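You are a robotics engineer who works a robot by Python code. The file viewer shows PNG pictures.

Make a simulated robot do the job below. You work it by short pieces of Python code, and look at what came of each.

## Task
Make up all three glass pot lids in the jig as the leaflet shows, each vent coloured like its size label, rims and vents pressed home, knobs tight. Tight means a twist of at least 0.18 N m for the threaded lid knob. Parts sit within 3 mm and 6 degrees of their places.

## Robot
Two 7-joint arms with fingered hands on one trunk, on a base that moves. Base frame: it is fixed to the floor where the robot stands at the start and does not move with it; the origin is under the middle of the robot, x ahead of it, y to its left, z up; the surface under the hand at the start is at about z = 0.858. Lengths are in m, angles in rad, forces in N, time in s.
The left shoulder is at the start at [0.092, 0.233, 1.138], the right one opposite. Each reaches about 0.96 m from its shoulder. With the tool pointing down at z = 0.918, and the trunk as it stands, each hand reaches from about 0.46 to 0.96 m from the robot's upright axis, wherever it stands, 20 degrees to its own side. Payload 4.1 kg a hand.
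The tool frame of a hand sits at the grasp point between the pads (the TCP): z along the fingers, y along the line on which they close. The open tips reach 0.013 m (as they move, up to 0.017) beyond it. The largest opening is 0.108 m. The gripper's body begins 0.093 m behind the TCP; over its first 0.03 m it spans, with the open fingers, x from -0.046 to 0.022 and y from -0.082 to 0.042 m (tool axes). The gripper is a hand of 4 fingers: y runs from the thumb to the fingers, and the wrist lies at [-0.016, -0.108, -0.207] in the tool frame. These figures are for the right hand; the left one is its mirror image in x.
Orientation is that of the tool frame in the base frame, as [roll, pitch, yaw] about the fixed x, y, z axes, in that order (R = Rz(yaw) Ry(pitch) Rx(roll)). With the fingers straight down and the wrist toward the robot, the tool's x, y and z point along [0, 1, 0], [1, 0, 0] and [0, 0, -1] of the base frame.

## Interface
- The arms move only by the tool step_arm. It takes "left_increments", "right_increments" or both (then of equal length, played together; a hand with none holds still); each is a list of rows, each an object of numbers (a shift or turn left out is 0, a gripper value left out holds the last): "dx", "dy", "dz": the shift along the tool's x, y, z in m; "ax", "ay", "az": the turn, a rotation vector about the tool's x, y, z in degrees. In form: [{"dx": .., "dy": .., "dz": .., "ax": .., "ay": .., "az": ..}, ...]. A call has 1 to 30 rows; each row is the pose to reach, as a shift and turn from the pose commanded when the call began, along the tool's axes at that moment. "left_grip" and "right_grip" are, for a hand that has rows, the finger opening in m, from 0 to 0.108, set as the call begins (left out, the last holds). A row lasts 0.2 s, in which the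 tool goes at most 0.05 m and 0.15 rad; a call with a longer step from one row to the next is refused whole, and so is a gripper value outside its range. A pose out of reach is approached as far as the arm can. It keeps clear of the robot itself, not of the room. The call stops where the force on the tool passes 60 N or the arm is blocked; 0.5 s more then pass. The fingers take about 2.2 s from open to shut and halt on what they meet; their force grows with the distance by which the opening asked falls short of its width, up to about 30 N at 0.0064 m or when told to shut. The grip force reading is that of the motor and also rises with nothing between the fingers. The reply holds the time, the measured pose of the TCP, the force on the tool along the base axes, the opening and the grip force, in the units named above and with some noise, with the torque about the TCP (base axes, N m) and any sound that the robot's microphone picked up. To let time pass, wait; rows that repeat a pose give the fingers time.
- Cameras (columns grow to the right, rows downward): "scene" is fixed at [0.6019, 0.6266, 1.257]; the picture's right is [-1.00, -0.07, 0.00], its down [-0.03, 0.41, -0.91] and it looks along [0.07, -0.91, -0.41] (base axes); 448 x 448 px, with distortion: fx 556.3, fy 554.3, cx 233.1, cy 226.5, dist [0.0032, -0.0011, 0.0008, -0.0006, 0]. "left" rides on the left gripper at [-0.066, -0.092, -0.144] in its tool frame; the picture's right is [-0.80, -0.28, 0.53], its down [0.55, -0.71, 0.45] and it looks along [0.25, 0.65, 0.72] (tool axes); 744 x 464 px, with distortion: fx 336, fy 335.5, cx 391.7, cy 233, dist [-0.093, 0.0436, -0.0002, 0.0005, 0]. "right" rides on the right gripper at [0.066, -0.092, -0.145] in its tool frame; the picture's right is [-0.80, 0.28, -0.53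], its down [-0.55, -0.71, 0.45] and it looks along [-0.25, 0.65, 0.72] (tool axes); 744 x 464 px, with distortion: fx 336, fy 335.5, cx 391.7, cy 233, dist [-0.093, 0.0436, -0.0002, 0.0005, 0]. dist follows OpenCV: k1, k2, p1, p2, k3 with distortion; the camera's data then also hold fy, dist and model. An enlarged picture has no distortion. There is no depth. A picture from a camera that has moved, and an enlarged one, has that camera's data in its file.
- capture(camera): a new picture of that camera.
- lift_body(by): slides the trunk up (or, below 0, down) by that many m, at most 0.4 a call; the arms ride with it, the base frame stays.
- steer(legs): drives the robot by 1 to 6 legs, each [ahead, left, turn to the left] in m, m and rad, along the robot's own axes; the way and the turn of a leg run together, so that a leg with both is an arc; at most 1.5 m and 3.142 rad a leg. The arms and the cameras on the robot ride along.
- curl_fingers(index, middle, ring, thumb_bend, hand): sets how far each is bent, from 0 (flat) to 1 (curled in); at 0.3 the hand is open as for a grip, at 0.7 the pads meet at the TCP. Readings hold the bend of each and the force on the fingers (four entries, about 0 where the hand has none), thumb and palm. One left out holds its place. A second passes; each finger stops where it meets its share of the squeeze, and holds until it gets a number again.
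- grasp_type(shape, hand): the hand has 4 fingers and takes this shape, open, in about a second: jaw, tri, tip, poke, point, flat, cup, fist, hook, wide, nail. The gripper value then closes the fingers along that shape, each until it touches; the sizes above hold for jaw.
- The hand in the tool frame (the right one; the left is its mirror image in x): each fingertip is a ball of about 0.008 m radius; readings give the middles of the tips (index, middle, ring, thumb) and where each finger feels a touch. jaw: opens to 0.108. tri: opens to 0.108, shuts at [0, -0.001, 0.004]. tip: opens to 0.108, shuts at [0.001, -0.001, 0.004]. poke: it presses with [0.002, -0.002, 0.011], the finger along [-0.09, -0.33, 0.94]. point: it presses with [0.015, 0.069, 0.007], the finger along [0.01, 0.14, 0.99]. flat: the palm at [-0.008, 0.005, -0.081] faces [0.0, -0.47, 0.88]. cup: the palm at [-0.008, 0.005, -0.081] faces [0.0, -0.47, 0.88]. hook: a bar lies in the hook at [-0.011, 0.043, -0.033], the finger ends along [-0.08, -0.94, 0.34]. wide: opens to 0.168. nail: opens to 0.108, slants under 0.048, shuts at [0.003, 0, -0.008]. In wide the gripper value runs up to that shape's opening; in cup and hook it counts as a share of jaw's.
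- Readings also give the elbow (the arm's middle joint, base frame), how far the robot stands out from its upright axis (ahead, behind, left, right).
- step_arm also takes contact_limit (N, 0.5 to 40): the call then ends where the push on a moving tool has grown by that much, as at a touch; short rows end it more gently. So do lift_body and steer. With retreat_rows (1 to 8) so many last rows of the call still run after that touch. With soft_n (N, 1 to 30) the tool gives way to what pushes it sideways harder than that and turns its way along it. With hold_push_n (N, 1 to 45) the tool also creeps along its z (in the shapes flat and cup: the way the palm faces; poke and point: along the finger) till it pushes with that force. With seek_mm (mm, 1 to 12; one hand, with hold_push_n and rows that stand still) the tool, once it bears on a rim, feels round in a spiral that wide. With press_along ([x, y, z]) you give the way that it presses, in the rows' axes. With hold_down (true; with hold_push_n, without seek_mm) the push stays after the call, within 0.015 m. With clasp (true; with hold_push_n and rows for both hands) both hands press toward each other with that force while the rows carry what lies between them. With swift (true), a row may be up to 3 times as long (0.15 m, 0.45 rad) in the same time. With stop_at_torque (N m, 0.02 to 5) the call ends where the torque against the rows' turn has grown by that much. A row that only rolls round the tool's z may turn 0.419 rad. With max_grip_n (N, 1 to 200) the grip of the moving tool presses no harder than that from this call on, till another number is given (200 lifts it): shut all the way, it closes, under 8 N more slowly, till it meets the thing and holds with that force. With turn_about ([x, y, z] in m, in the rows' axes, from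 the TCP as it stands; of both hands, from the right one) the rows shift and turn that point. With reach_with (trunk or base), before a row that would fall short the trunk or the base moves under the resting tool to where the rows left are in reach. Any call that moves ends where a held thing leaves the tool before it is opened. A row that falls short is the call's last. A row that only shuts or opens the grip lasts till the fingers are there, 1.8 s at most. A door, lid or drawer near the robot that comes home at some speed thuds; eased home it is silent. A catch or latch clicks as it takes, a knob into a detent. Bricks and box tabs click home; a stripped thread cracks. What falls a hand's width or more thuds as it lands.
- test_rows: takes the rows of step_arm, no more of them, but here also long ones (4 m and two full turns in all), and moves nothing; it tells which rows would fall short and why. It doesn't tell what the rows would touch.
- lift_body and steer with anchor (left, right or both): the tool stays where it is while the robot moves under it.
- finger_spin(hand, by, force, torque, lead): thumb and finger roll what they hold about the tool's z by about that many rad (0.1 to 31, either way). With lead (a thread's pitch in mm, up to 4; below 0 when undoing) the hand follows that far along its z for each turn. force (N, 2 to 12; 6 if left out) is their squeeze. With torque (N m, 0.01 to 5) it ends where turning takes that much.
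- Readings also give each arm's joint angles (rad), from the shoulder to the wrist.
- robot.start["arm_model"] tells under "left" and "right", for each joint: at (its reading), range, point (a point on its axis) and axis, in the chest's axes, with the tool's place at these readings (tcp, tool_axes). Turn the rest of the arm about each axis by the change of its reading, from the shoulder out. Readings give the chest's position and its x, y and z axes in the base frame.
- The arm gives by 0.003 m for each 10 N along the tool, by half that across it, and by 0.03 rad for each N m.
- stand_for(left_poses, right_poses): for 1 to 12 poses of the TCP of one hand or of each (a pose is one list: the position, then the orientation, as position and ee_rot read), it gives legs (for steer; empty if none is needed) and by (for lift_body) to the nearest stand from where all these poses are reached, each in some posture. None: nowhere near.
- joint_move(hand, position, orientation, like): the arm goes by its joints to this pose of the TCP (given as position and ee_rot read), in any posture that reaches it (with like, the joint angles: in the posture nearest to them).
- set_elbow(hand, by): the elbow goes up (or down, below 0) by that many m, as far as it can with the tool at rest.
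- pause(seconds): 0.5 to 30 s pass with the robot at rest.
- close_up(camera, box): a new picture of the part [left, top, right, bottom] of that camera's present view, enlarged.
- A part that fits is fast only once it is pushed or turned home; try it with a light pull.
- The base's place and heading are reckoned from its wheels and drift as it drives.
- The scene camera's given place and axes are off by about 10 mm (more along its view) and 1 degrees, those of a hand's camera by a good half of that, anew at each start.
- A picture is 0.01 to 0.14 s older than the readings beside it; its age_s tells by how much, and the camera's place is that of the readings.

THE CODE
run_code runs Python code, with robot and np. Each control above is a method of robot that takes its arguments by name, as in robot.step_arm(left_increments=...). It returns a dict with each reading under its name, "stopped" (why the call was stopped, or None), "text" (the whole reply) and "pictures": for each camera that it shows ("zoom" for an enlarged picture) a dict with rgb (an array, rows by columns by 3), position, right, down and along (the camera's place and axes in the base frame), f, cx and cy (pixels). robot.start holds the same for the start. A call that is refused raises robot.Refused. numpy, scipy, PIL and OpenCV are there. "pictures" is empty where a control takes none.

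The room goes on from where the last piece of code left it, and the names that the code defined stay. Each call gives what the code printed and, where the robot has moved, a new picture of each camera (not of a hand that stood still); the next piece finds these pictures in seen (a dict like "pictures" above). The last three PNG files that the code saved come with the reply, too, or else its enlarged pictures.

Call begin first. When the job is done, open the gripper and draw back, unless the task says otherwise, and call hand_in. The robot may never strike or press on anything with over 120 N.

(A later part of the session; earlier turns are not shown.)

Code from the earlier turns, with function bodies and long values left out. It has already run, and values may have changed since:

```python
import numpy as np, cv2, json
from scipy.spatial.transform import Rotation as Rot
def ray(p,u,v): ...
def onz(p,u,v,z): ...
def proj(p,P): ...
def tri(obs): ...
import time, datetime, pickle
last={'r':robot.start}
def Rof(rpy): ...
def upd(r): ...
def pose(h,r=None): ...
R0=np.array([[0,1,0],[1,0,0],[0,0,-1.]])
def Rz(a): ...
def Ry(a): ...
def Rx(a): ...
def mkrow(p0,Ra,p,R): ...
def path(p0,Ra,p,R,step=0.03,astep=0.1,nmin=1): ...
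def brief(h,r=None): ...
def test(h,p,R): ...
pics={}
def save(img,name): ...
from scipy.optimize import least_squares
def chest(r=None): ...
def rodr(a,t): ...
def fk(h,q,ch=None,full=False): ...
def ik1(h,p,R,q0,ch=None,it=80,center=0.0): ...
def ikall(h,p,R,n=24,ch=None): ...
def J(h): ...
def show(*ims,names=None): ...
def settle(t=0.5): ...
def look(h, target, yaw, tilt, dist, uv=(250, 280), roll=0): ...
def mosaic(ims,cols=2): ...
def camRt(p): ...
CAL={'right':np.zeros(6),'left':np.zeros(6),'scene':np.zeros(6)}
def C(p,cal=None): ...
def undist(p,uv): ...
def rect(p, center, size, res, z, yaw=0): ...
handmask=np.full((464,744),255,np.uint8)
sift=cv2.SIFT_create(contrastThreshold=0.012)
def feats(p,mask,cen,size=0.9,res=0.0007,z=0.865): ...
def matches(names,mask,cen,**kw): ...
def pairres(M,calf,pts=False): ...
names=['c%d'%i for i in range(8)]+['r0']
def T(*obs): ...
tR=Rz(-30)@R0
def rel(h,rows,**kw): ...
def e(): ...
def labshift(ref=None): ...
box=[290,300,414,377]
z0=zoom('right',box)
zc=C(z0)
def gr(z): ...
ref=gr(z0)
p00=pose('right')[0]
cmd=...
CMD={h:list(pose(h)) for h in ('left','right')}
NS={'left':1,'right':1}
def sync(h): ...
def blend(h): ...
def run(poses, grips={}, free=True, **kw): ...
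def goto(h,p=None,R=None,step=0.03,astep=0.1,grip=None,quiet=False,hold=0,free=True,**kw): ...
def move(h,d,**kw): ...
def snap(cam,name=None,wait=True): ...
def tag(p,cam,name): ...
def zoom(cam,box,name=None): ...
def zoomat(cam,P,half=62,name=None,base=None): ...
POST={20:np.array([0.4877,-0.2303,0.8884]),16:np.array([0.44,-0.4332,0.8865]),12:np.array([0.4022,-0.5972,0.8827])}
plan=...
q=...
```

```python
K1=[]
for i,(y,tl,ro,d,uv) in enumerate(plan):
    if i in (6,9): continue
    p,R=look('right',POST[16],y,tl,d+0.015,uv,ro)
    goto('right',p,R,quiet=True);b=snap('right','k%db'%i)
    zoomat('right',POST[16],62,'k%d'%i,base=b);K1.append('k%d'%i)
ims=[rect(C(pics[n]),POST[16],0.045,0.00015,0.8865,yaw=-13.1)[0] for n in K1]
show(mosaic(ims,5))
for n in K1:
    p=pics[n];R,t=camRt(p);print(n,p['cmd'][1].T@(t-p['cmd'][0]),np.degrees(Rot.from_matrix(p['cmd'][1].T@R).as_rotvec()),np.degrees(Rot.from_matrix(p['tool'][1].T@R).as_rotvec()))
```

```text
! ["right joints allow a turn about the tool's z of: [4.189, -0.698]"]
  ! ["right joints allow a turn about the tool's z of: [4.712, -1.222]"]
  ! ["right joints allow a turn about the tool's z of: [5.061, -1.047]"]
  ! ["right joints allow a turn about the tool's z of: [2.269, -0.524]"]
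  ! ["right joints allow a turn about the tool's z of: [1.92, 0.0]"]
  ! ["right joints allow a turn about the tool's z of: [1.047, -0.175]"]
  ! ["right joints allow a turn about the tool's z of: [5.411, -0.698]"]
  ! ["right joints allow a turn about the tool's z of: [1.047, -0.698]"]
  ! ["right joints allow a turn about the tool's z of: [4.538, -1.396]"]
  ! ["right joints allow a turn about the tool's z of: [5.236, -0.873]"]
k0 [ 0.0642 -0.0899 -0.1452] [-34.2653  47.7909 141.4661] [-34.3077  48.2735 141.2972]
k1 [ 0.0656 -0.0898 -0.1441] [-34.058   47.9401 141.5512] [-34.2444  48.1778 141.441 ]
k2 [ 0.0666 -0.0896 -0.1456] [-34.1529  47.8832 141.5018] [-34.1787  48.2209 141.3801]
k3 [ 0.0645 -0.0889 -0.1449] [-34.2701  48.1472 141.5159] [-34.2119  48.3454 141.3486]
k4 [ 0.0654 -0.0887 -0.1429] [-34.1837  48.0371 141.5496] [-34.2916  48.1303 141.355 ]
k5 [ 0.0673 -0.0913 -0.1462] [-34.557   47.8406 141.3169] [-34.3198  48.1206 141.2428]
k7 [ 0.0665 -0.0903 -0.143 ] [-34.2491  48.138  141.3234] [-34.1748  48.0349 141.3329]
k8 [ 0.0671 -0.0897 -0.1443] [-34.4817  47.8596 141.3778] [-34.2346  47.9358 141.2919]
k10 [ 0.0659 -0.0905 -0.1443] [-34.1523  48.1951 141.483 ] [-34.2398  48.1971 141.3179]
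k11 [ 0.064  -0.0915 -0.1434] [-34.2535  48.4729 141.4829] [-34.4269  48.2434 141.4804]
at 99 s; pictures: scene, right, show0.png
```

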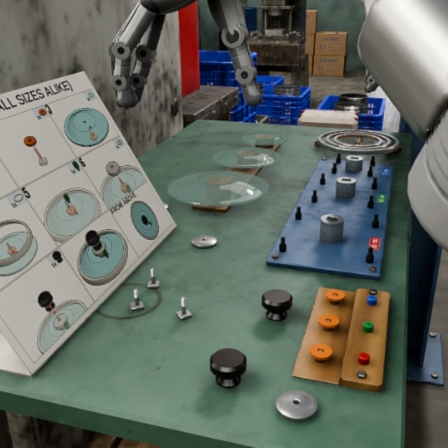

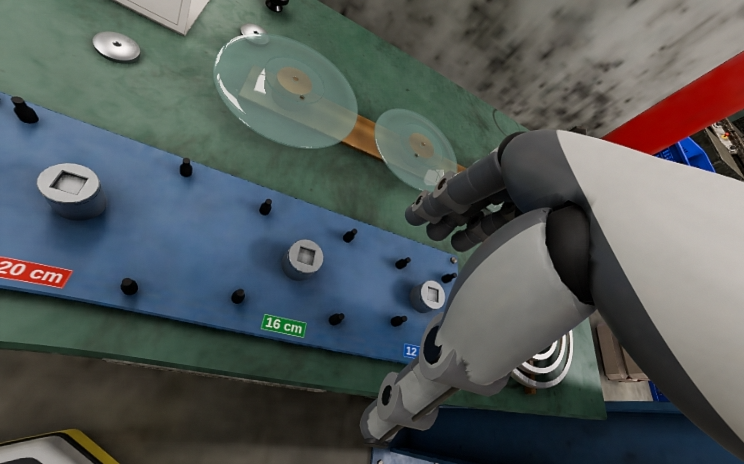

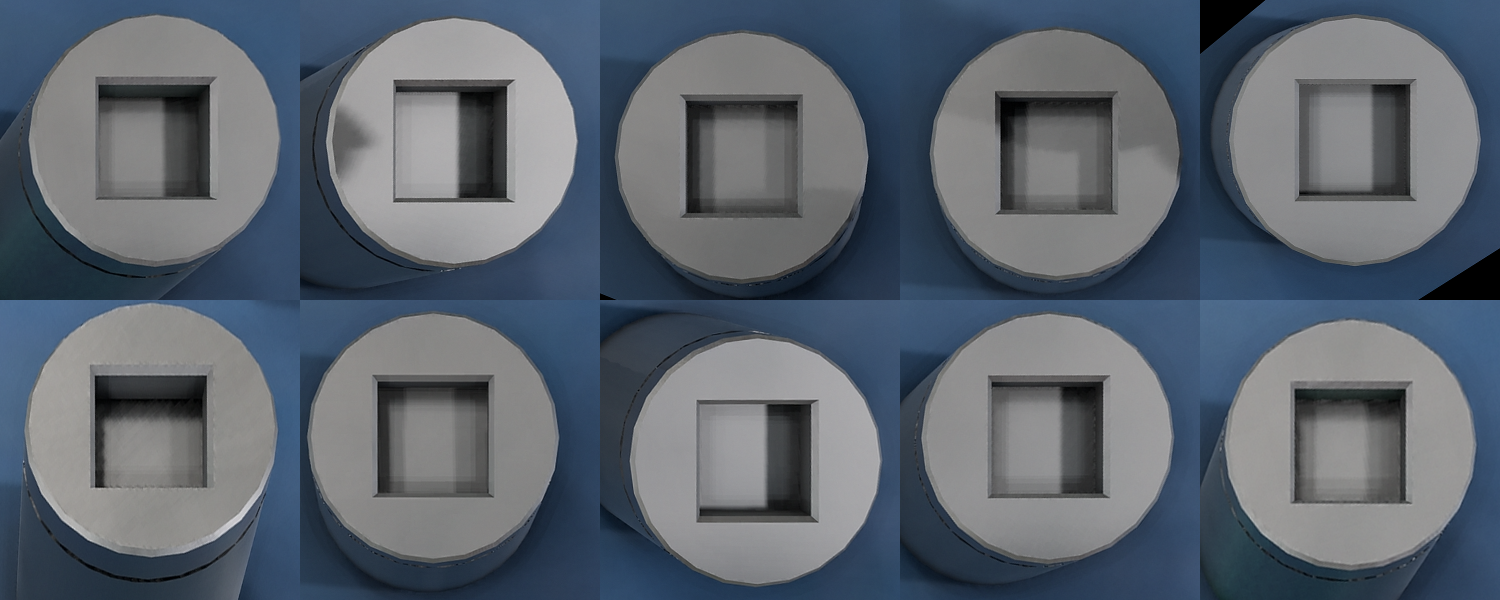

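```python
from scipy.ndimage import gaussian_filter1d, map_coordinates
JY=-13.1
def pocket(p,c,yaw=JY,res=0.0001):
    im,uv,P=rect(C(p),c,0.036,res,c[2],yaw=yaw)
    g=cv2.cvtColor(im,cv2.COLOR_RGB2GRAY).astype(np.float32);g=np.log(g+10);n=len(g)
    # rough centre: correlate gradient with a square outline
    gx=np.abs(cv2.Sobel(cv2.GaussianBlur(g,(0,0),3),cv2.CV_32F,1,0));gy=np.abs(cv2.Sobel(cv2.GaussianBlur(g,(0,0),3),cv2.CV_32F,0,1))
    px=np.sqrt(gx[n//2-50:n//2+50]).mean(0);py=np.sqrt(gy[:,n//2-50:n//2+50]).mean(1);hw=int(0.0087/res)
    cu=max(range(n//2-45,n//2+45),key=lambda k:px[k-hw-5:k-hw+5].sum()+px[k+hw-5:k+hw+5].sum());cv_=max(range(n//2-45,n//2+45),key=lambda k:py[k-hw-5:k-hw+5].sum()+py[k+hw-5:k+hw+5].sum())
    def edge(prof,c0,sgn):
        d=np.abs(gaussian_filter1d(prof,1.2,order=1));k=c0+sgn*(hw+22)
        while abs(k-c0)>hw-15 and not(d[k]>0.008 and d[k]>=d[k-1] and d[k]>=d[k+1]): k-=sgn
        return k+0.5*(d[k-1]-d[k+1])/(d[k-1]-2*d[k]+d[k+1]-1e-12)
    L=[]
    for sgn in (-1,1):
        a=[(edge(g[cv_+o-30:cv_+o+30].mean(0),cu,sgn),cv_+o-0.5) for o in (-40,40)];L.append(np.cross([*a[0],1],[*a[1],1]))
    for sgn in (-1,1):
        a=[(cu+o-0.5,edge(g[:,cu+o-30:cu+o+30].mean(1),cv_,sgn)) for o in (-40,40)];L.append(np.cross([*a[0],1],[*a[1],1]))
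    cs=[np.cross(L[i],L[j]) for i,j in ((0,2),(1,2),(1,3),(0,3))];cs=np.array([c_[:2]/c_[2] for c_ in cs])
    W=np.stack([map_coordinates(P[...,k],[cs[:,1],cs[:,0]],order=1) for k in range(3)],1)
    return proj(C(p),W),W
OB={}
for n in K1:
    uv,W=pocket(pics[n],POST[16]);OB[n]=undist(pics[n],uv)
    print(n,W.mean(0),np.linalg.norm(W-np.roll(W,1,0),axis=1)*1000)
M2=matches([n+'b' for n in K1],handmask,[0.5,-0.45],size=0.7,res=0.0006,z=0.855)
print(sum(len(m[2]) for m in M2))
```

```text
k0 [ 0.4415 -0.4346  0.8865] [18.4378 18.3657 18.4351 18.3905]
k1 [ 0.4412 -0.4341  0.8865] [18.3786 18.3527 18.3638 18.3329]
k2 [ 0.4394 -0.4317  0.8865] [18.4825 18.453  18.4655 18.4781]
k3 [ 0.4393 -0.4343  0.8865] [18.5757 19.0213 18.4871 17.1402]
k4 [ 0.4412 -0.4344  0.8865] [18.3419 18.3252 18.3365 18.3235]
k5 [ 0.4434 -0.4343  0.8865] [18.5276 18.5366 18.4762 18.4364]
k7 [ 0.4425 -0.4312  0.8865] [19.0244 18.2903 18.0978 18.3343]
k8 [ 0.438  -0.4339  0.8865] [18.1515 18.3755 19.0906 18.3966]
k10 [ 0.442  -0.4335  0.8865] [18.3999 18.4011 18.3946 18.3839]
k11 [ 0.4411 -0.4335  0.8865] [18.3387 18.7242 18.388  17.4509]
2207
at 99 s; pictures: none, as the robot has not moved
```

```python
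def BA(M,cal0,extra=None):
    ns=sorted({m[0] for m in M}|{m[1] for m in M});ix={n:i for i,n in enumerate(ns)}
    RT={n:camRt(pics[n]) for n in ns}
    def cams(x):
        out={}
        for n in ns:
            R,t=RT[n];d=x[6+6*ix[n]:12+6*ix[n]]
            out[n]=(Rot.from_rotvec(d[:3]).as_matrix()@R@Rot.from_rotvec(x[:3]).as_matrix(),t+R@x[3:6]+d[3:])
        return out
    def f(x,pts=False):
        cm=cams(x);res=[];PP=[]
        for a,b,xa,xb in M:
            Ra,ta=cm[a];Rb,tb=cm[b]
            ra=xa@Ra.T;rb=xb@Rb.T;ra/=np.linalg.norm(ra,axis=1)[:,None];rb/=np.linalg.norm(rb,axis=1)[:,None]
            n=np.cross(ra,rb);nn=np.linalg.norm(n,axis=1);e=(n@(tb-ta))/nn
            sa=(np.cross(tb-ta,rb)*n).sum(1)/nn**2;sb=(np.cross(tb-ta,ra)*n).sum(1)/nn**2
            e=e/np.hypot(sa,sb)*336/0.3
            res.append(np.sign(e)*np.sqrt(np.log1p(e*e)));PP.append((ta+ra*sa[:,None]+tb+rb*sb[:,None])/2)
        if pts: return np.concatenate(res),np.vstack(PP)
        d=x[6:].reshape(-1,6)
        return np.r_[np.concatenate(res),(d[:,:3]/0.0008).ravel(),(d[:,3:]/0.0007).ravel(),x[:3]/0.01,x[3:6]/0.007]
    s=least_squares(f,np.r_[cal0,np.zeros(6*len(ns))],x_scale=0.001,max_nfev=30)
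    cov=np.linalg.inv(s.jac.T@s.jac)
    print('cal',np.degrees(s.x[:3]),s.x[3:6]*1000,'sd',np.sqrt(np.diag(cov))[:6]*[57,57,57,1e3,1e3,1e3],'med',np.median(np.abs(f(s.x,True)[0]))*0.3)
    d=s.x[6:].reshape(-1,6);print('view noise',d.std(0)*1000)
    return s.x[:6],{n:d[ix[n]] for n in ns},f(s.x,True)
allnames=names+[n+'b' for n in K1]
MA=matches(allnames,handmask,[0.53,-0.48],size=0.85,res=0.0006,z=0.855)
print(sum(len(m[2]) for m in MA))
t0=time.time();cal,dv,(e_,P_)=BA(MA,CAL['right']);print(time.time()-t0)
CAL['right']=cal
h,b=np.histogram(P_[np.abs(e_)<0.8,2],np.arange(0.84,0.865,0.001));print([(round(float(x),3),int(y)) for x,y in zip(b,h)])
def Cv(n,z=None):
    q=C(z or pics[n]);d=dv[n];Rr=Rot.from_rotvec(d[:3]).as_matrix()
    for k in ('right','down','along'): q[k]=Rr@q[k]
    q['position']=q['position']+d[3:];return q
obs=[]
for n in K1:
    uv,W=pocket(pics[n],POST[16]);obs.append((Cv(n+'b',pics[n]),*proj(C(pics[n]),W.mean(0))))
print(tri(obs))
```

```text
5869
cal [-0.2316 -0.1541 -0.0059] [-5.4517  0.991   2.0398] sd [0.0461 0.037  0.0512 0.5537 0.4876 0.7309] med 0.12925342039616028
view noise [0.5815 0.6123 0.6809 0.5902 0.5186 0.5124]
52.85538339614868
[(0.84, 2), (0.841, 5), (0.842, 2), (0.843, 7), (0.844, 7), (0.845, 12), (0.846, 12), (0.847, 30), (0.848, 48), (0.849, 82), (0.85, 78), (0.851, 43), (0.852, 42), (0.853, 34), (0.854, 38), (0.855, 22), (0.856, 23), (0.857, 36), (0.858, 55), (0.859, 497), (0.86, 1899), (0.861, 159), (0.862, 51), (0.863, 37), (0.864, 27)]
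(array([ 0.4409, -0.4341,  0.8905]), [0.0005, 0.0003, 0.0004, 0.0001, 0.0002, 0.001, 0.0002, 0.0004, 0.0002, 0.0003])
at 99 s; pictures: none, as the robot has not moved
```

```python
for n,o in dict(post20=(('c6',154,252),('c7',161,297),('r0',162,271)),post12=(('c2',327,280),('c3',320,313)),g20=(('c4',183,5),('c5',300,89),('c6',451,143),('c7',350,92)),g16=(('c0',158,296),('c2',246,66),('c3',359,74)),g12=(('c0',329,297),('c1',208,135),('c2',378,99),('c4',522,79)),wa=(('c5',103,25),('c6',265,58),('c7',142,86)),wb=(('c6',421,60),('c7',283,31)),kn=(('c6',462,13),('r0',394,155),('c5',298,8))).items():
    print(n,tri([(Cv(a),u,v) for a,u,v in o]))
l0=pics['l0']
print('leaflet',[onz(l0,u,v,0.85) for u,v in ((418,288),(744,178))])
for uv in ((549,335),(532,284),(578,266),(479,433),(627,438)): print(onz(l0,*uv,0.86))
planL=[([0.60,0.02,0.86],0,0,0.36,(560,280)),([0.55,0.03,0.86],-30,15,0.30,(540,260)),([0.55,0.03,0.86],20,15,0.30,(540,300)),([0.70,-0.03,0.86],-20,-10,0.33,(540,300)),([0.52,-0.15,0.86],-35,0,0.32,(520,260)),([0.52,-0.15,0.86],-10,25,0.32,(520,260)),([0.58,0.1,0.86],-10,25,0.32,(520,260))]
q=J('left')
for t,y,tl,d,uv in planL:
    p,R=look('left',t,y,tl,d,uv);q,er,m=ik1('left',p,R,q,center=0.3)
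    print(p,q.round(2),round(er,4),round(m,2))
    print('     ',[(round(m,2),q_.round(2),el.round(2)) for m,q_,el in ikall('left',p,R,8)[:2]])
```

```text
post20 (array([ 0.4896, -0.2291,  0.8902]), [0.0005, 0.0005, 0.001])
post12 (array([ 0.4027, -0.5976,  0.8868]), [0.0001, 0.0001])
g20 (array([ 0.6904, -0.4203,  0.8955]), [0.0004, 0.0004, 0.0004, 0.0005])
g16 (array([ 0.6449, -0.6211,  0.8897]), [0.0031, 0.0041, 0.007])
g12 (array([ 0.6043, -0.7914,  0.8849]), [0.0017, 0.0018, 0.0028, 0.0008])
wa (array([ 0.6972, -0.2212,  0.8582]), [0.0002, 0.0003, 0.0004])
wb (array([ 0.8048, -0.3682,  0.8578]), [0.0003, 0.0003])
kn (array([ 0.8796, -0.3904,  0.8844]), [0.0011, 0.0016, 0.0017])
leaflet [array([0.852 , 0.1274, 0.85  ]), array([ 0.7469, -0.2772,  0.85  ])]
[ 0.6957 -0.0042  0.86  ]
[ 0.7605 -0.0206  0.86  ]
[ 0.7505 -0.0787  0.86  ]
[0.6347 0.1227 0.86  ]
[ 0.5787 -0.014   0.86  ]
[0.561  0.1095 1.0495] [ 1.83  1.13 -1.48  2.35  1.24 -1.38  1.69] 0.0 0.16
      [(np.float64(0.55), array([ 1.93,  1.1 , -1.51,  1.96, -1.73,  1.28, -1.81]), array([0.36, 0.44, 1.31]))]
[0.5888 0.1024 0.9908] [ 1.64  1.04 -1.37  2.08  1.5  -1.22  0.91] 0.0 0.43
      [(np.float64(0.37), array([ 1.64,  1.  , -1.36,  1.67, -1.51,  1.23, -2.63]), array([0.4 , 0.44, 1.22]))]
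[0.5505 0.0985 0.9949] [ 1.87  1.   -1.59  2.23  1.5  -1.4   1.96] 0.0 0.29
      [(np.float64(0.63), array([ 1.9 ,  0.97, -1.62,  1.82, -1.55,  1.37, -1.57]), array([0.39, 0.4 , 1.3 ]))]
[0.6745 0.0474 1.0183] [ 1.52  0.94 -1.32  2.05  0.91 -1.15  1.27] 0.0 0.47
      [(np.float64(0.83), array([ 1.8 ,  0.95, -1.53,  1.69, -1.87,  0.9 , -2.16]), array([0.41, 0.41, 1.27]))]
[ 0.5166 -0.063   1.0004] [ 1.7   0.77 -1.39  2.28  1.09 -1.21  1.4 ] 0.0 0.24
      [(np.float64(0.62), array([ 1.88,  0.77, -1.47,  1.9 , -1.76,  1.02, -2.08]), array([0.43, 0.33, 1.29]))]
[ 0.5434 -0.0837  1.0095] [ 1.91  0.58 -1.46  1.82  1.73 -1.35  1.45] 0.0 0.66
      [(np.float64(0.65), array([ 1.91,  0.55, -1.53,  1.4 , -1.34,  1.36, -2.09]), array([0.45, 0.25, 1.28]))]
[0.6034 0.1663 1.0095] [ 1.73  1.08 -1.45  1.93  1.7  -1.36  1.03] 0.0 0.59
      [(np.float64(0.5), array([ 1.7 ,  1.05, -1.46,  1.51, -1.4 ,  1.4 , -2.5 ]), array([0.39, 0.45, 1.24]))]
at 99 s; pictures: none, as the robot has not moved
```

```python
_run=run
def run(poses,grips={},free=True,**kw):
    a={}
    for h,P in poses.items():
        a[h+'_increments']=[mkrow(*CMD[h],*q) for q in P]
        if grips.get(h) is not None: a[h+'_grip']=float(grips[h])
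    r=upd(robot.step_arm(**a,**kw))
    for h,P in poses.items():
        moved=np.linalg.norm(P[-1][0]-CMD[h][0])>0.0015
        if r['stopped'] or 'out of reach' in r['text'] or any(k in kw for k in ('hold_push_n','soft_n')): sync(h)
        else:
            CMD[h]=[np.array(P[-1][0]),np.array(P[-1][1])]
            if free and moved: blend(h)
    extras(r);return r
def extras(r):
    ex=[l for l in r['text'].split('\n') if not l.startswith(('left_','right_','time_s','trunk travel','robot x','stands out','chest')) and 'joints allow' not in l]
    if ex: print('  !',ex)
za=zoom('left',[470,120,720,276],'leaf1')
LN=['l0']
for i,(t,y,tl,d,uv) in enumerate(planL):
    p,R=look('left',t,y,tl,d,uv);goto('left',p,R,quiet=True);snap('left','m%d'%i);LN.append('m%d'%i)
show(za,mosaic([pics[n] for n in LN[1:7]]))
```

```text
at 117 s; pictures: scene, left, show0.png, show1.png
```

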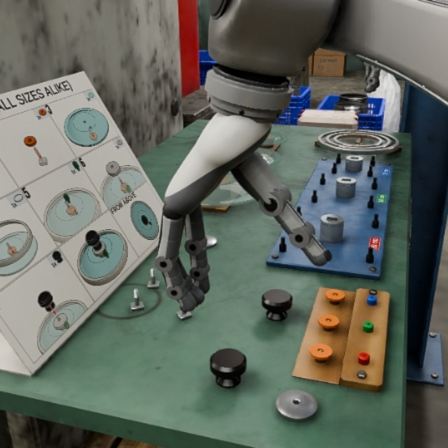

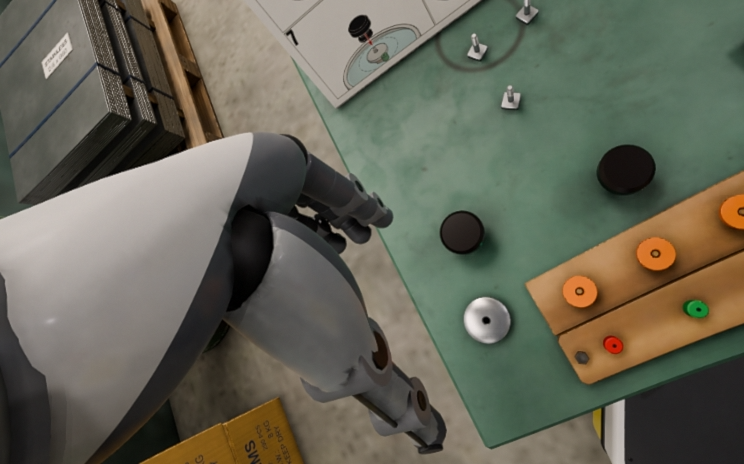

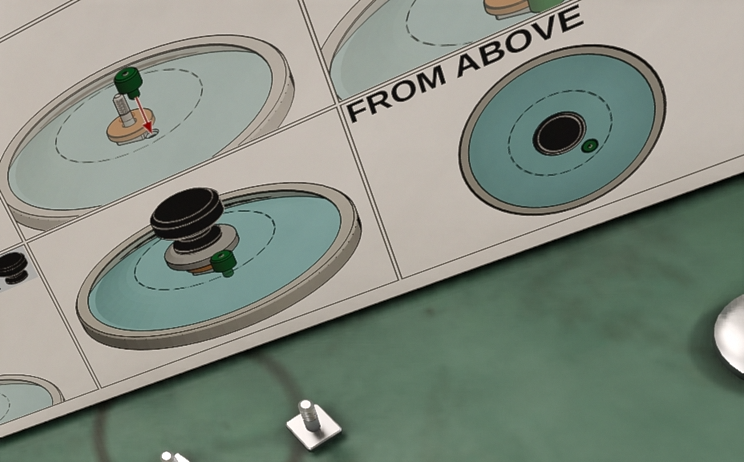

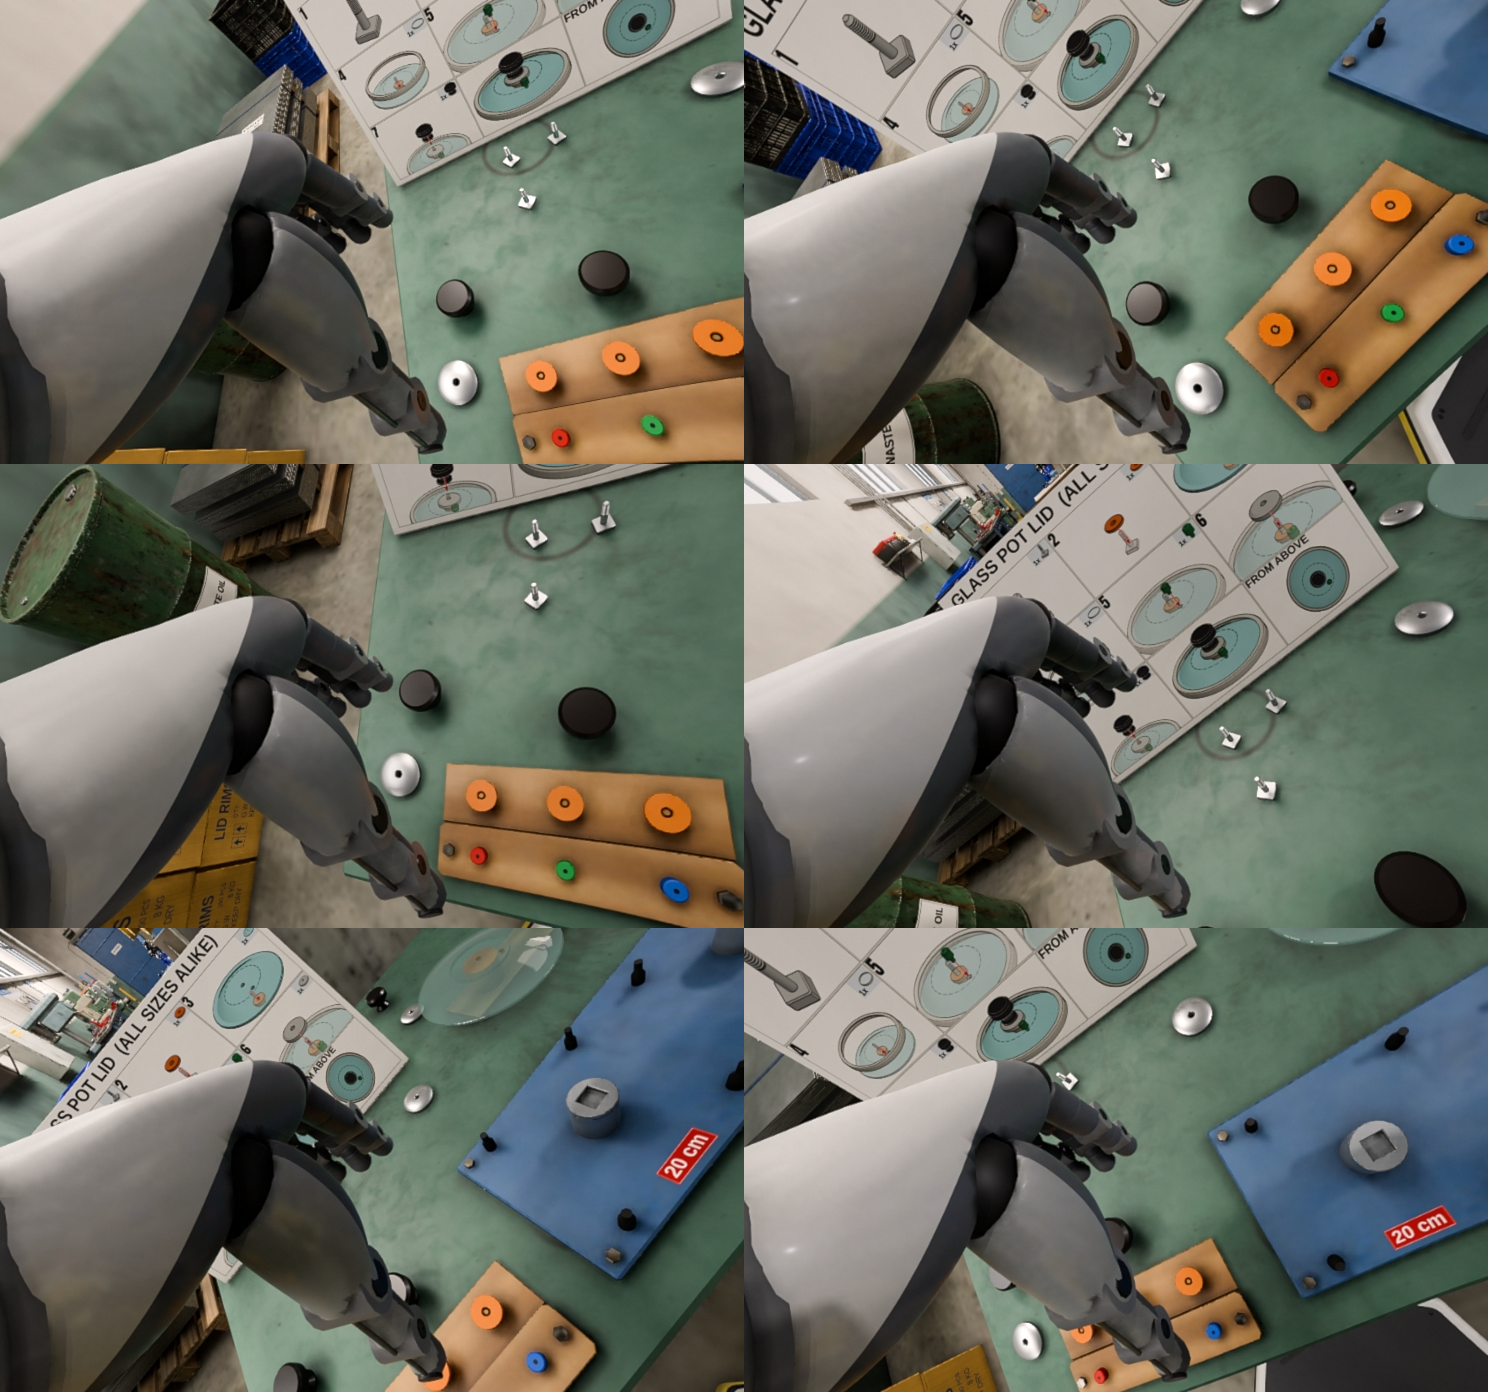

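```python
handmaskL=np.full((464,744),255,np.uint8)
cv2.fillPoly(handmaskL,[np.array([[402,205],[310,135],[255,120],[0,205],[0,464],[100,464],[225,340],[300,400],[370,435],[420,464],[456,450],[440,390],[392,320],[355,262],[402,238]])],0)
def rawmatches(names,mask,gate=4):
    F={}
    for n in names:
        k,d=sift.detectAndCompute(cv2.cvtColor(pics[n]['rgb'],cv2.COLOR_RGB2GRAY),mask);F[n]=(np.array([a.pt for a in k])-0.25,d)
    bf=cv2.BFMatcher();M=[]
    for i,a in enumerate(names):
        for b in names[i+1:]:
            g=np.array([(m.queryIdx,m.trainIdx) for m,n in bf.knnMatch(F[a][1],F[b][1],k=2) if m.distance<0.65*n.distance])
            if len(g)<4: continue
            m=(a,b,undist(pics[a],F[a][0][g[:,0]]),undist(pics[b],F[b][0][g[:,1]]))
            ok=np.abs(pairres([m],lambda n:CAL[pics[n]['cam']]))<gate
            if ok.sum()>3: M.append((a,b,m[2][ok],m[3][ok]))
    return M
ML=matches(LN,handmaskL,[0.62,-0.08],size=0.7,res=0.0006,z=0.855)+rawmatches(LN,handmaskL,6)
print(sum(len(m[2]) for m in ML))
s=least_squares(lambda c:np.r_[pairres(ML,lambda n:c),c[:3]/0.02,c[3:]/0.01],np.zeros(6),loss='cauchy',f_scale=0.5,x_scale=0.01);print(s.x)
calL,dvl,(e_,P_)=BA(ML,s.x);CAL['left']=calL;dv.update(dvl)
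h,b=np.histogram(P_[np.abs(e_)<0.8,2],np.arange(0.84,0.865,0.001));print([(round(float(x),3),int(y)) for x,y in zip(b,h)])
def TT(*o):
    X,e=tri([(Cv(a),u,v) for a,u,v in o]);return X,e
for n,o in dict(post20=(('m4',592,171),('m5',634,214)),wa=(('m0',720,76),('m3',679,151),('m4',418,168),('m5',447,87)),wc=(('m0',456,381),('m1',454,388),('m2',398,310),('m6',486,320)),
  o1=(('m0',541,375),('m1',531,329),('m2',481,331),('m6',579,291)),o2=(('m0',620,358),('m1',588,269),('m2',565,339),('m6',655,253)),o3=(('m0',716,337),('m1',646,205),('m2',667,348),('m4',486,383),('m5',444,352)),
  red=(('m0',560,438),('m1',585,378),('m2',478,392),('m6',613,345)),green=(('m0',652,425),('m1',649,313),('m2',565,406),('m6',697,309)),blue=(('m1',717,244),('m2',675,425),('m4',536,434),('m5',470,403)),
  k1=(('m0',603,271),('m1',529,196),('m2',587,248),('m6',626,167)),k2=(('m0',454,297),('m1',400,303),('m2',417,223),('m6',461,232))).items():
    print(n,TT(*o))
```

```text
2841
[-0.0023  0.003   0.0053 -0.0041 -0.0019  0.0028]
cal [ 0.1328 -0.0027  0.1253] [-3.5888  0.071   2.7105] sd [0.0696 0.0586 0.0679 1.0469 0.8235 1.0632] med 0.1270194045395126
view noise [0.4364 0.5484 0.7786 0.5202 0.2915 0.4863]
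[(0.84, 2), (0.841, 2), (0.842, 2), (0.843, 6), (0.844, 7), (0.845, 10), (0.846, 13), (0.847, 7), (0.848, 21), (0.849, 24), (0.85, 25), (0.851, 73), (0.852, 57), (0.853, 42), (0.854, 34), (0.855, 31), (0.856, 37), (0.857, 30), (0.858, 24), (0.859, 25), (0.86, 41), (0.861, 63), (0.862, 21), (0.863, 25), (0.864, 37)]
post20 (array([ 0.4909, -0.2317,  0.8874]), [0.0005, 0.0005])
wa (array([ 0.6978, -0.2196,  0.8587]), [0.0006, 0.0001, 0.0011, 0.0008])
wc (array([0.563 , 0.1607, 0.8601]), [0.0005, 0.0007, 0.0005, 0.0004])
o1 (array([0.5329, 0.0845, 0.8661]), [0.0003, 0.0001, 0.0002, 0.0002])
o2 (array([0.5179, 0.0223, 0.8651]), [0.0004, 0.0003, 0.0003, 0.0005])
o3 (array([ 0.5035, -0.0399,  0.8662]), [0.0003, 0.0002, 0.0005, 0.0004, 0.0005])
red (array([0.4857, 0.0957, 0.8676]), [0.0003, 0.0003, 0.0002, 0.0002])
green (array([0.4713, 0.0334, 0.8687]), [0.0002, 0.0004, 0.0002, 0.0])
blue (array([ 0.4563, -0.0289,  0.8679]), [0.0003, 0.0007, 0.0007, 0.0003])
k1 (array([ 0.5815, -0.0096,  0.8774]), [0.0006, 0.0006, 0.0006, 0.0005])
k2 (array([0.6359, 0.1221, 0.878 ]), [0.0016, 0.0006, 0.0016, 0.0005])
at 117 s; pictures: none, as the robot has not moved
```

```python
PART=dict(o1=[0.5329,0.0845,0.866],o2=[0.5179,0.0223,0.866],o3=[0.5035,-0.0399,0.866],red=[0.4857,0.0957,0.868],green=[0.4713,0.0334,0.868],blue=[0.4563,-0.0289,0.868],k1=[0.5815,-0.0096,0.8775],k2=[0.6359,0.1221,0.878],k3=[0.8796,-0.3904,0.878],wa=[0.6975,-0.2204,0.8585],wb=[0.8048,-0.3682,0.858],wc=[0.563,0.1607,0.859])
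PART={k:np.array(v) for k,v in PART.items()}
p,R=look('left',[0.87,-0.10,0.97],-25,-8,0.42,(545,230));print(p,ik1('left',p,R,J('left'),center=0.3))
goto('left',[0.58,0.05,1.12],Rz(-15)@R0,quiet=True)
goto('left',p,R);b=snap('left','leafb')
z=zoom('left',[370,60,744,420],'leaf2')
zs=[zoomat('scene',P,38) for P in ([0.70,0.0,0.86],[0.51,0.02,0.865],[0.58,-0.01,0.865],[0.563,0.16,0.855],[0.49,-0.23,0.875],[0.37,-0.78,0.86])]
show(z,mosaic(zs,3))
```

```text
[0.7909 0.0602 1.1731] (array([ 1.7434,  0.7682, -1.1579,  1.3785,  1.3751, -1.1725,  0.6248]), np.float64(4.498898899647753e-16), np.float64(0.8346631183729205))
left t 121.1 pos [0.7906, 0.0598, 1.1716] rpy [172.3   0.2  65. ] F [-0.1, -0.2, 0.1] T [-0.02, -0.01, -0.01] w 0.1075 gf 0.0 ff [0.0, 0.0, 0.1, 0.0, 0.1, 0.1] stop None
at 122 s; pictures: scene, left, show0.png, show1.png
```

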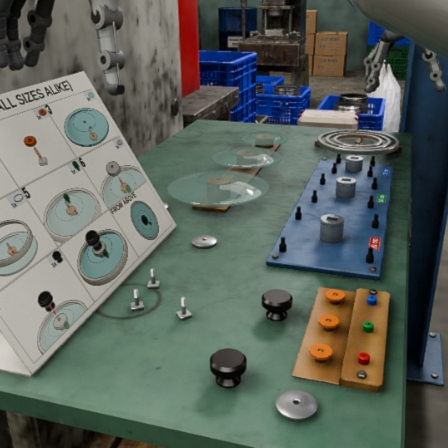

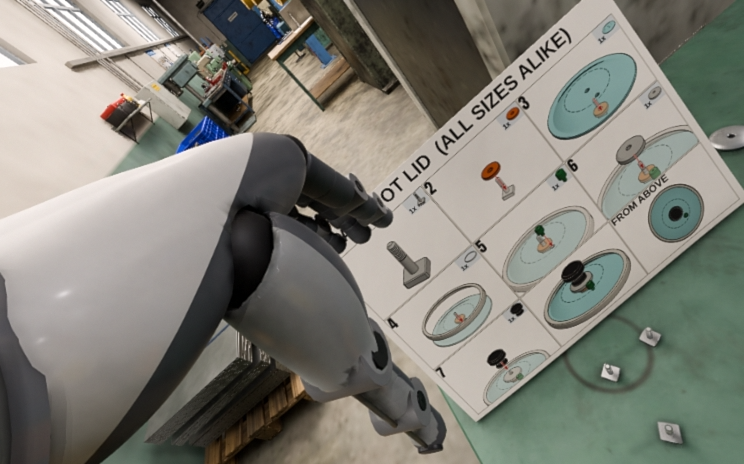

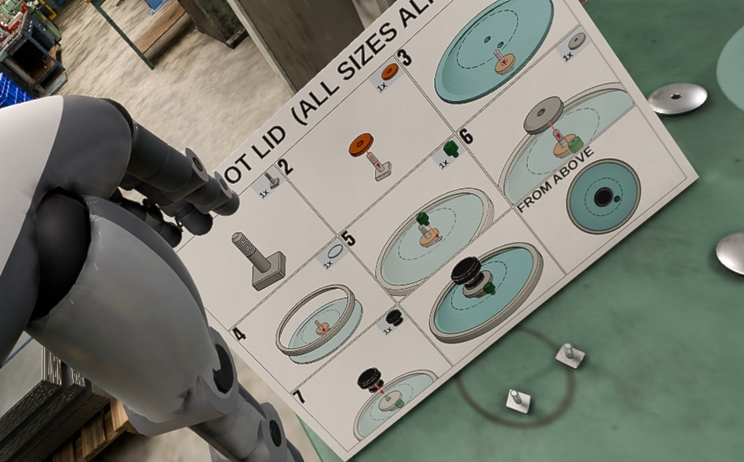

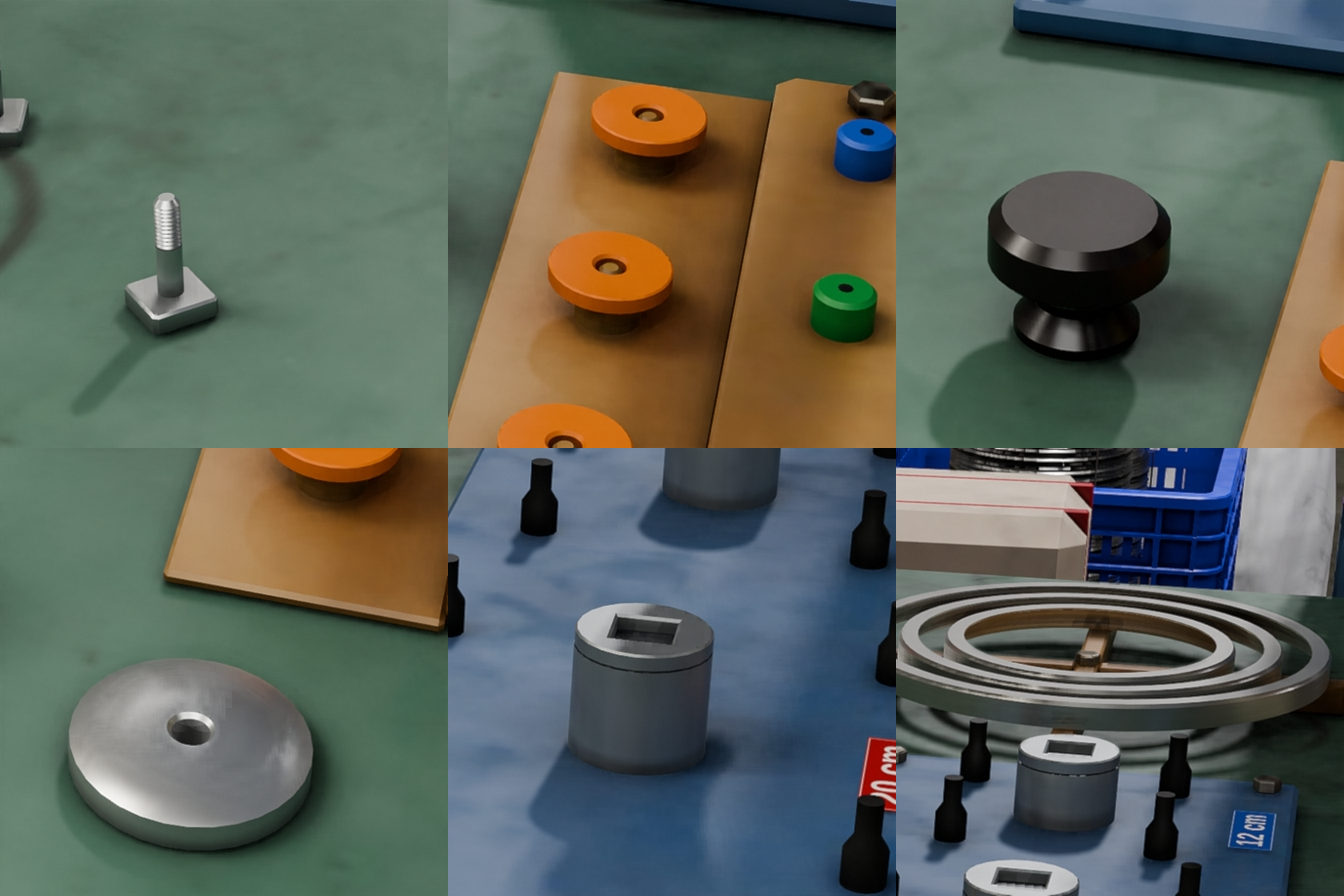

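```python
b=C(pics['leafb'])
# leaflet plane from its foot corners and its top right corner
A=onz(b,475,421,0.852);B=onz(b,744,196,0.852)
top=tri([(b,606,0),(C(pics['m4']),241,0)])
ex=(B-A)/np.linalg.norm(B-A)
X1,_=tri([(b,598,42),(C(pics['s0']),89,101)]);
X2,e2=tri([(b,492,170),(Cv('m3'),371,59),(Cv('l0'),482,74)]);print(A,B,X2,e2)
ey=X2-A;ey-=ex*(ey@ex);ey/=np.linalg.norm(ey);print(ex,ey)
def flat(z,u0,u1,v0,v1,res):
    U,V=np.meshgrid(np.arange(u0,u1,res),np.arange(v1,v0,-res))
    P=A+U[...,None]*ex+V[...,None]*ey
    uv=proj(C(z),P.reshape(-1,3)).reshape(*U.shape,2).astype(np.float32)
    return cv2.remap(z['rgb'],uv[...,0],uv[...,1],cv2.INTER_CUBIC)
tiles=[]
for j in (2,1,0):
    for i in range(3):
        u0=0.005+i*0.134;v0=0.004+j*0.088
        z=zoomat('left',A+(u0+0.068)*ex+(v0+0.045)*ey,110,base=pics['leafb'])
        tiles.append(flat(z,u0-0.003,u0+0.14,v0-0.003,v0+0.094,0.00025))
show(mosaic(tiles,3))
```

```text
[0.8538 0.1301 0.852 ] [ 0.7602 -0.2846  0.852 ] [ 0.9135 -0.1019  1.0559] [0.0006, 0.0006, 0.001]
[-0.2201 -0.9755  0.    ] [ 0.461  -0.104   0.8813]
at 122 s; pictures: show0.png
```

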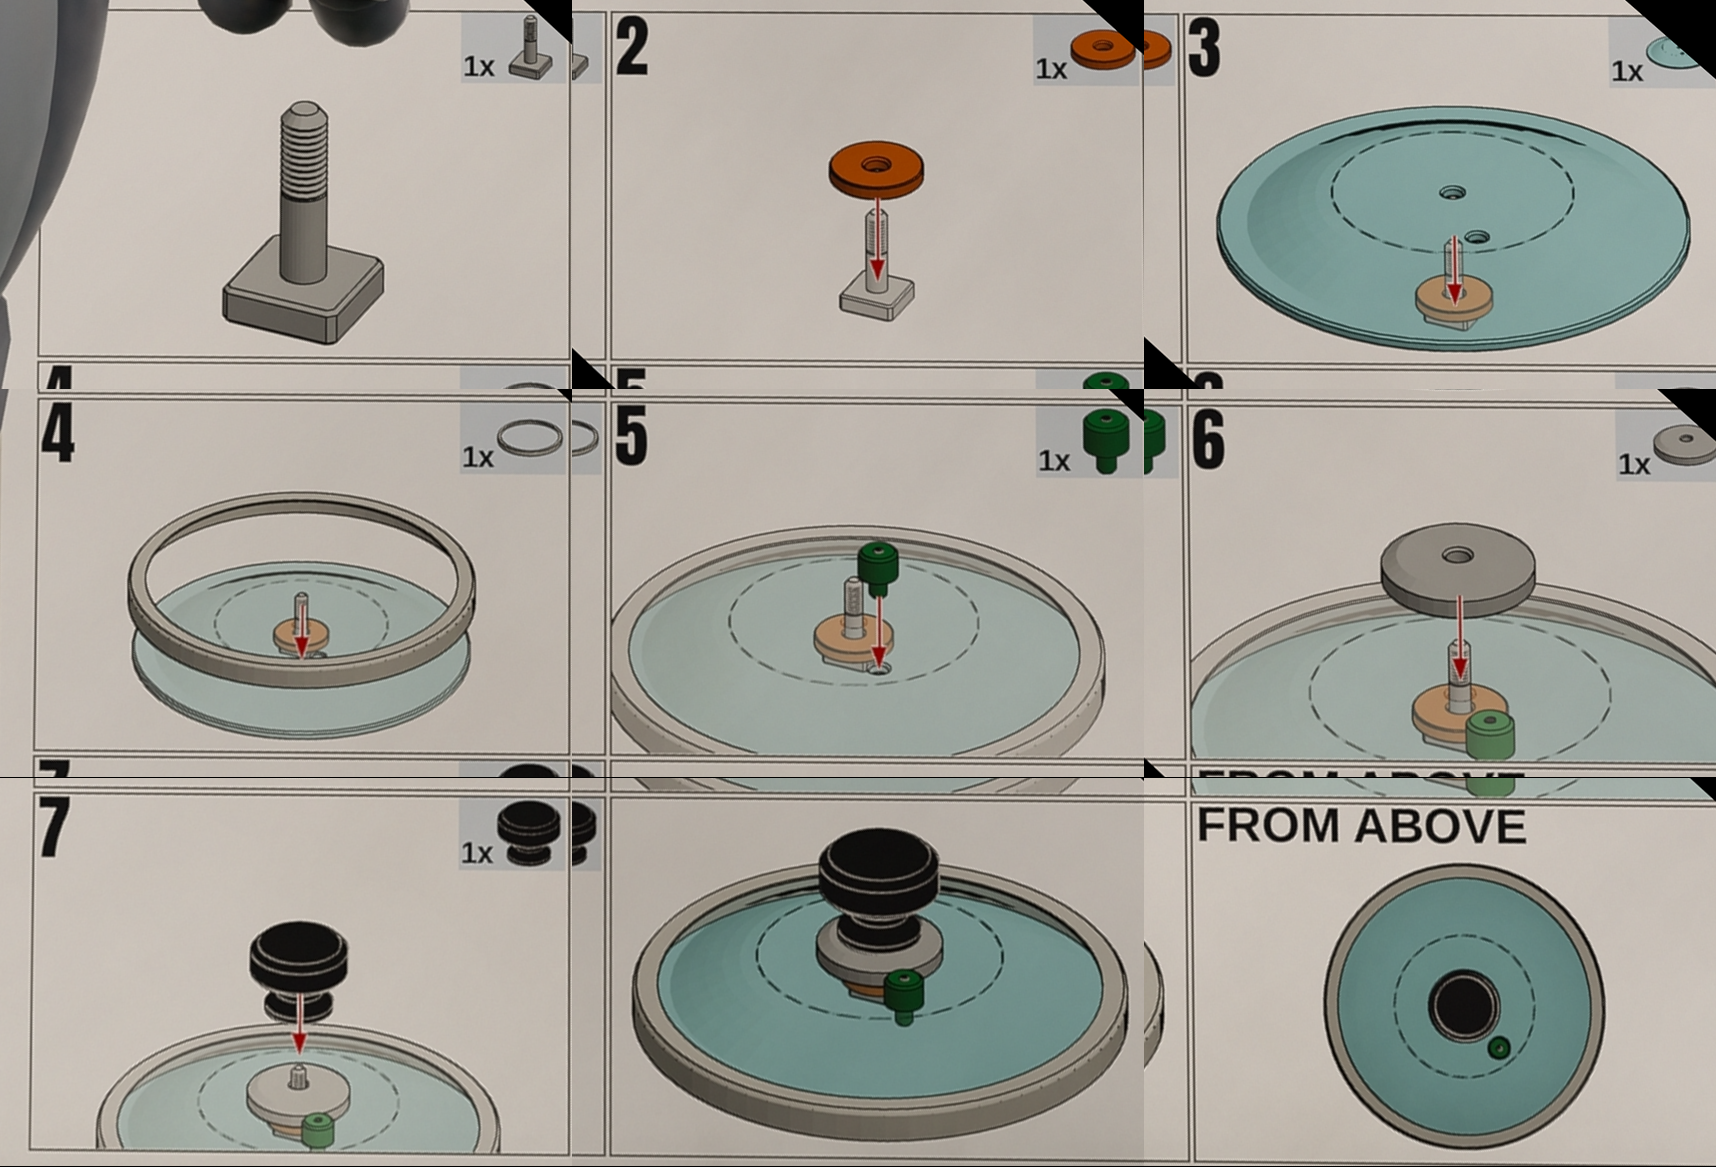

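```python
goto('left',[0.62,0.20,1.17],Rz(-10)@R0,quiet=True)
goto('left',[0.50,0.33,1.12],Rz(10)@R0);print(J('left'))
for n,pc,c,v,z in (('g20','c7',(350,92),(362,115),0.8955),('g20','c5',(300,89),(304,107),0.8955),('g16','c0',(158,296),(141,330),0.892),('g16','c2',(246,66),(240,85),0.892),('g12','c0',(329,297),(306,307),0.887),('g12','c1',(208,135),(178,141),0.887)):
    a=onz(Cv(pc),*c,z);b_=onz(Cv(pc),*v,z);d=b_-a
    print(n,a,np.linalg.norm(d),'azimuth in jig frame',np.degrees(np.arctan2(d[1],d[0]))-JY)
ims=[rect(Cv('c0',pics['g16a']),[0.645,-0.622],0.2,0.0004,0.875,JY)[0],rect(Cv('c0',pics['g12a']),[0.604,-0.7914],0.2,0.0004,0.875,JY)[0],rect(Cv('c1',pics['rims_a']),[0.37,-0.78],0.25,0.0005,0.872,JY)[0]]
print(tri([(Cv('c1'),309,342),(C(pics['r3']),290,353),(Cv('c5'),541,404)]))
show(mosaic(ims,3))
```

```text
left t 125.5 pos [0.4994, 0.3306, 1.1181] rpy [180.    0.2 100. ] F [0.6, -0.5, -0.3] T [0.0, -0.01, -0.01] w 0.1076 gf 0.0 ff [0.0, 0.0, 0.1, 0.0, 0.0, 0.0] stop None
[ 1.445  1.712 -0.899  2.447  1.506 -1.48   1.312]
g20 [ 0.6909 -0.4209  0.8955] 0.031143597120914825 azimuth in jig frame -150.94439097847348
g20 [ 0.6899 -0.4202  0.8955] 0.028786437859343754 azimuth in jig frame -148.82627499531847
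g16 [ 0.6445 -0.6241  0.892 ] 0.03158156295368425 azimuth in jig frame 161.82362112458625
g16 [ 0.6407 -0.6234  0.892 ] 0.031334585110907004 azimuth in jig frame 160.85950517625355
g12 [ 0.6054 -0.7896  0.887 ] 0.03101410256241015 azimuth in jig frame 111.13546199606024
g12 [ 0.6049 -0.7902  0.887 ] 0.030956834656766182 azimuth in jig frame 111.7716640891652
(array([ 0.3664, -0.8064,  0.8515]), [0.0013, 0.0017, 0.0017])
at 125 s; pictures: scene, left, show0.png
```

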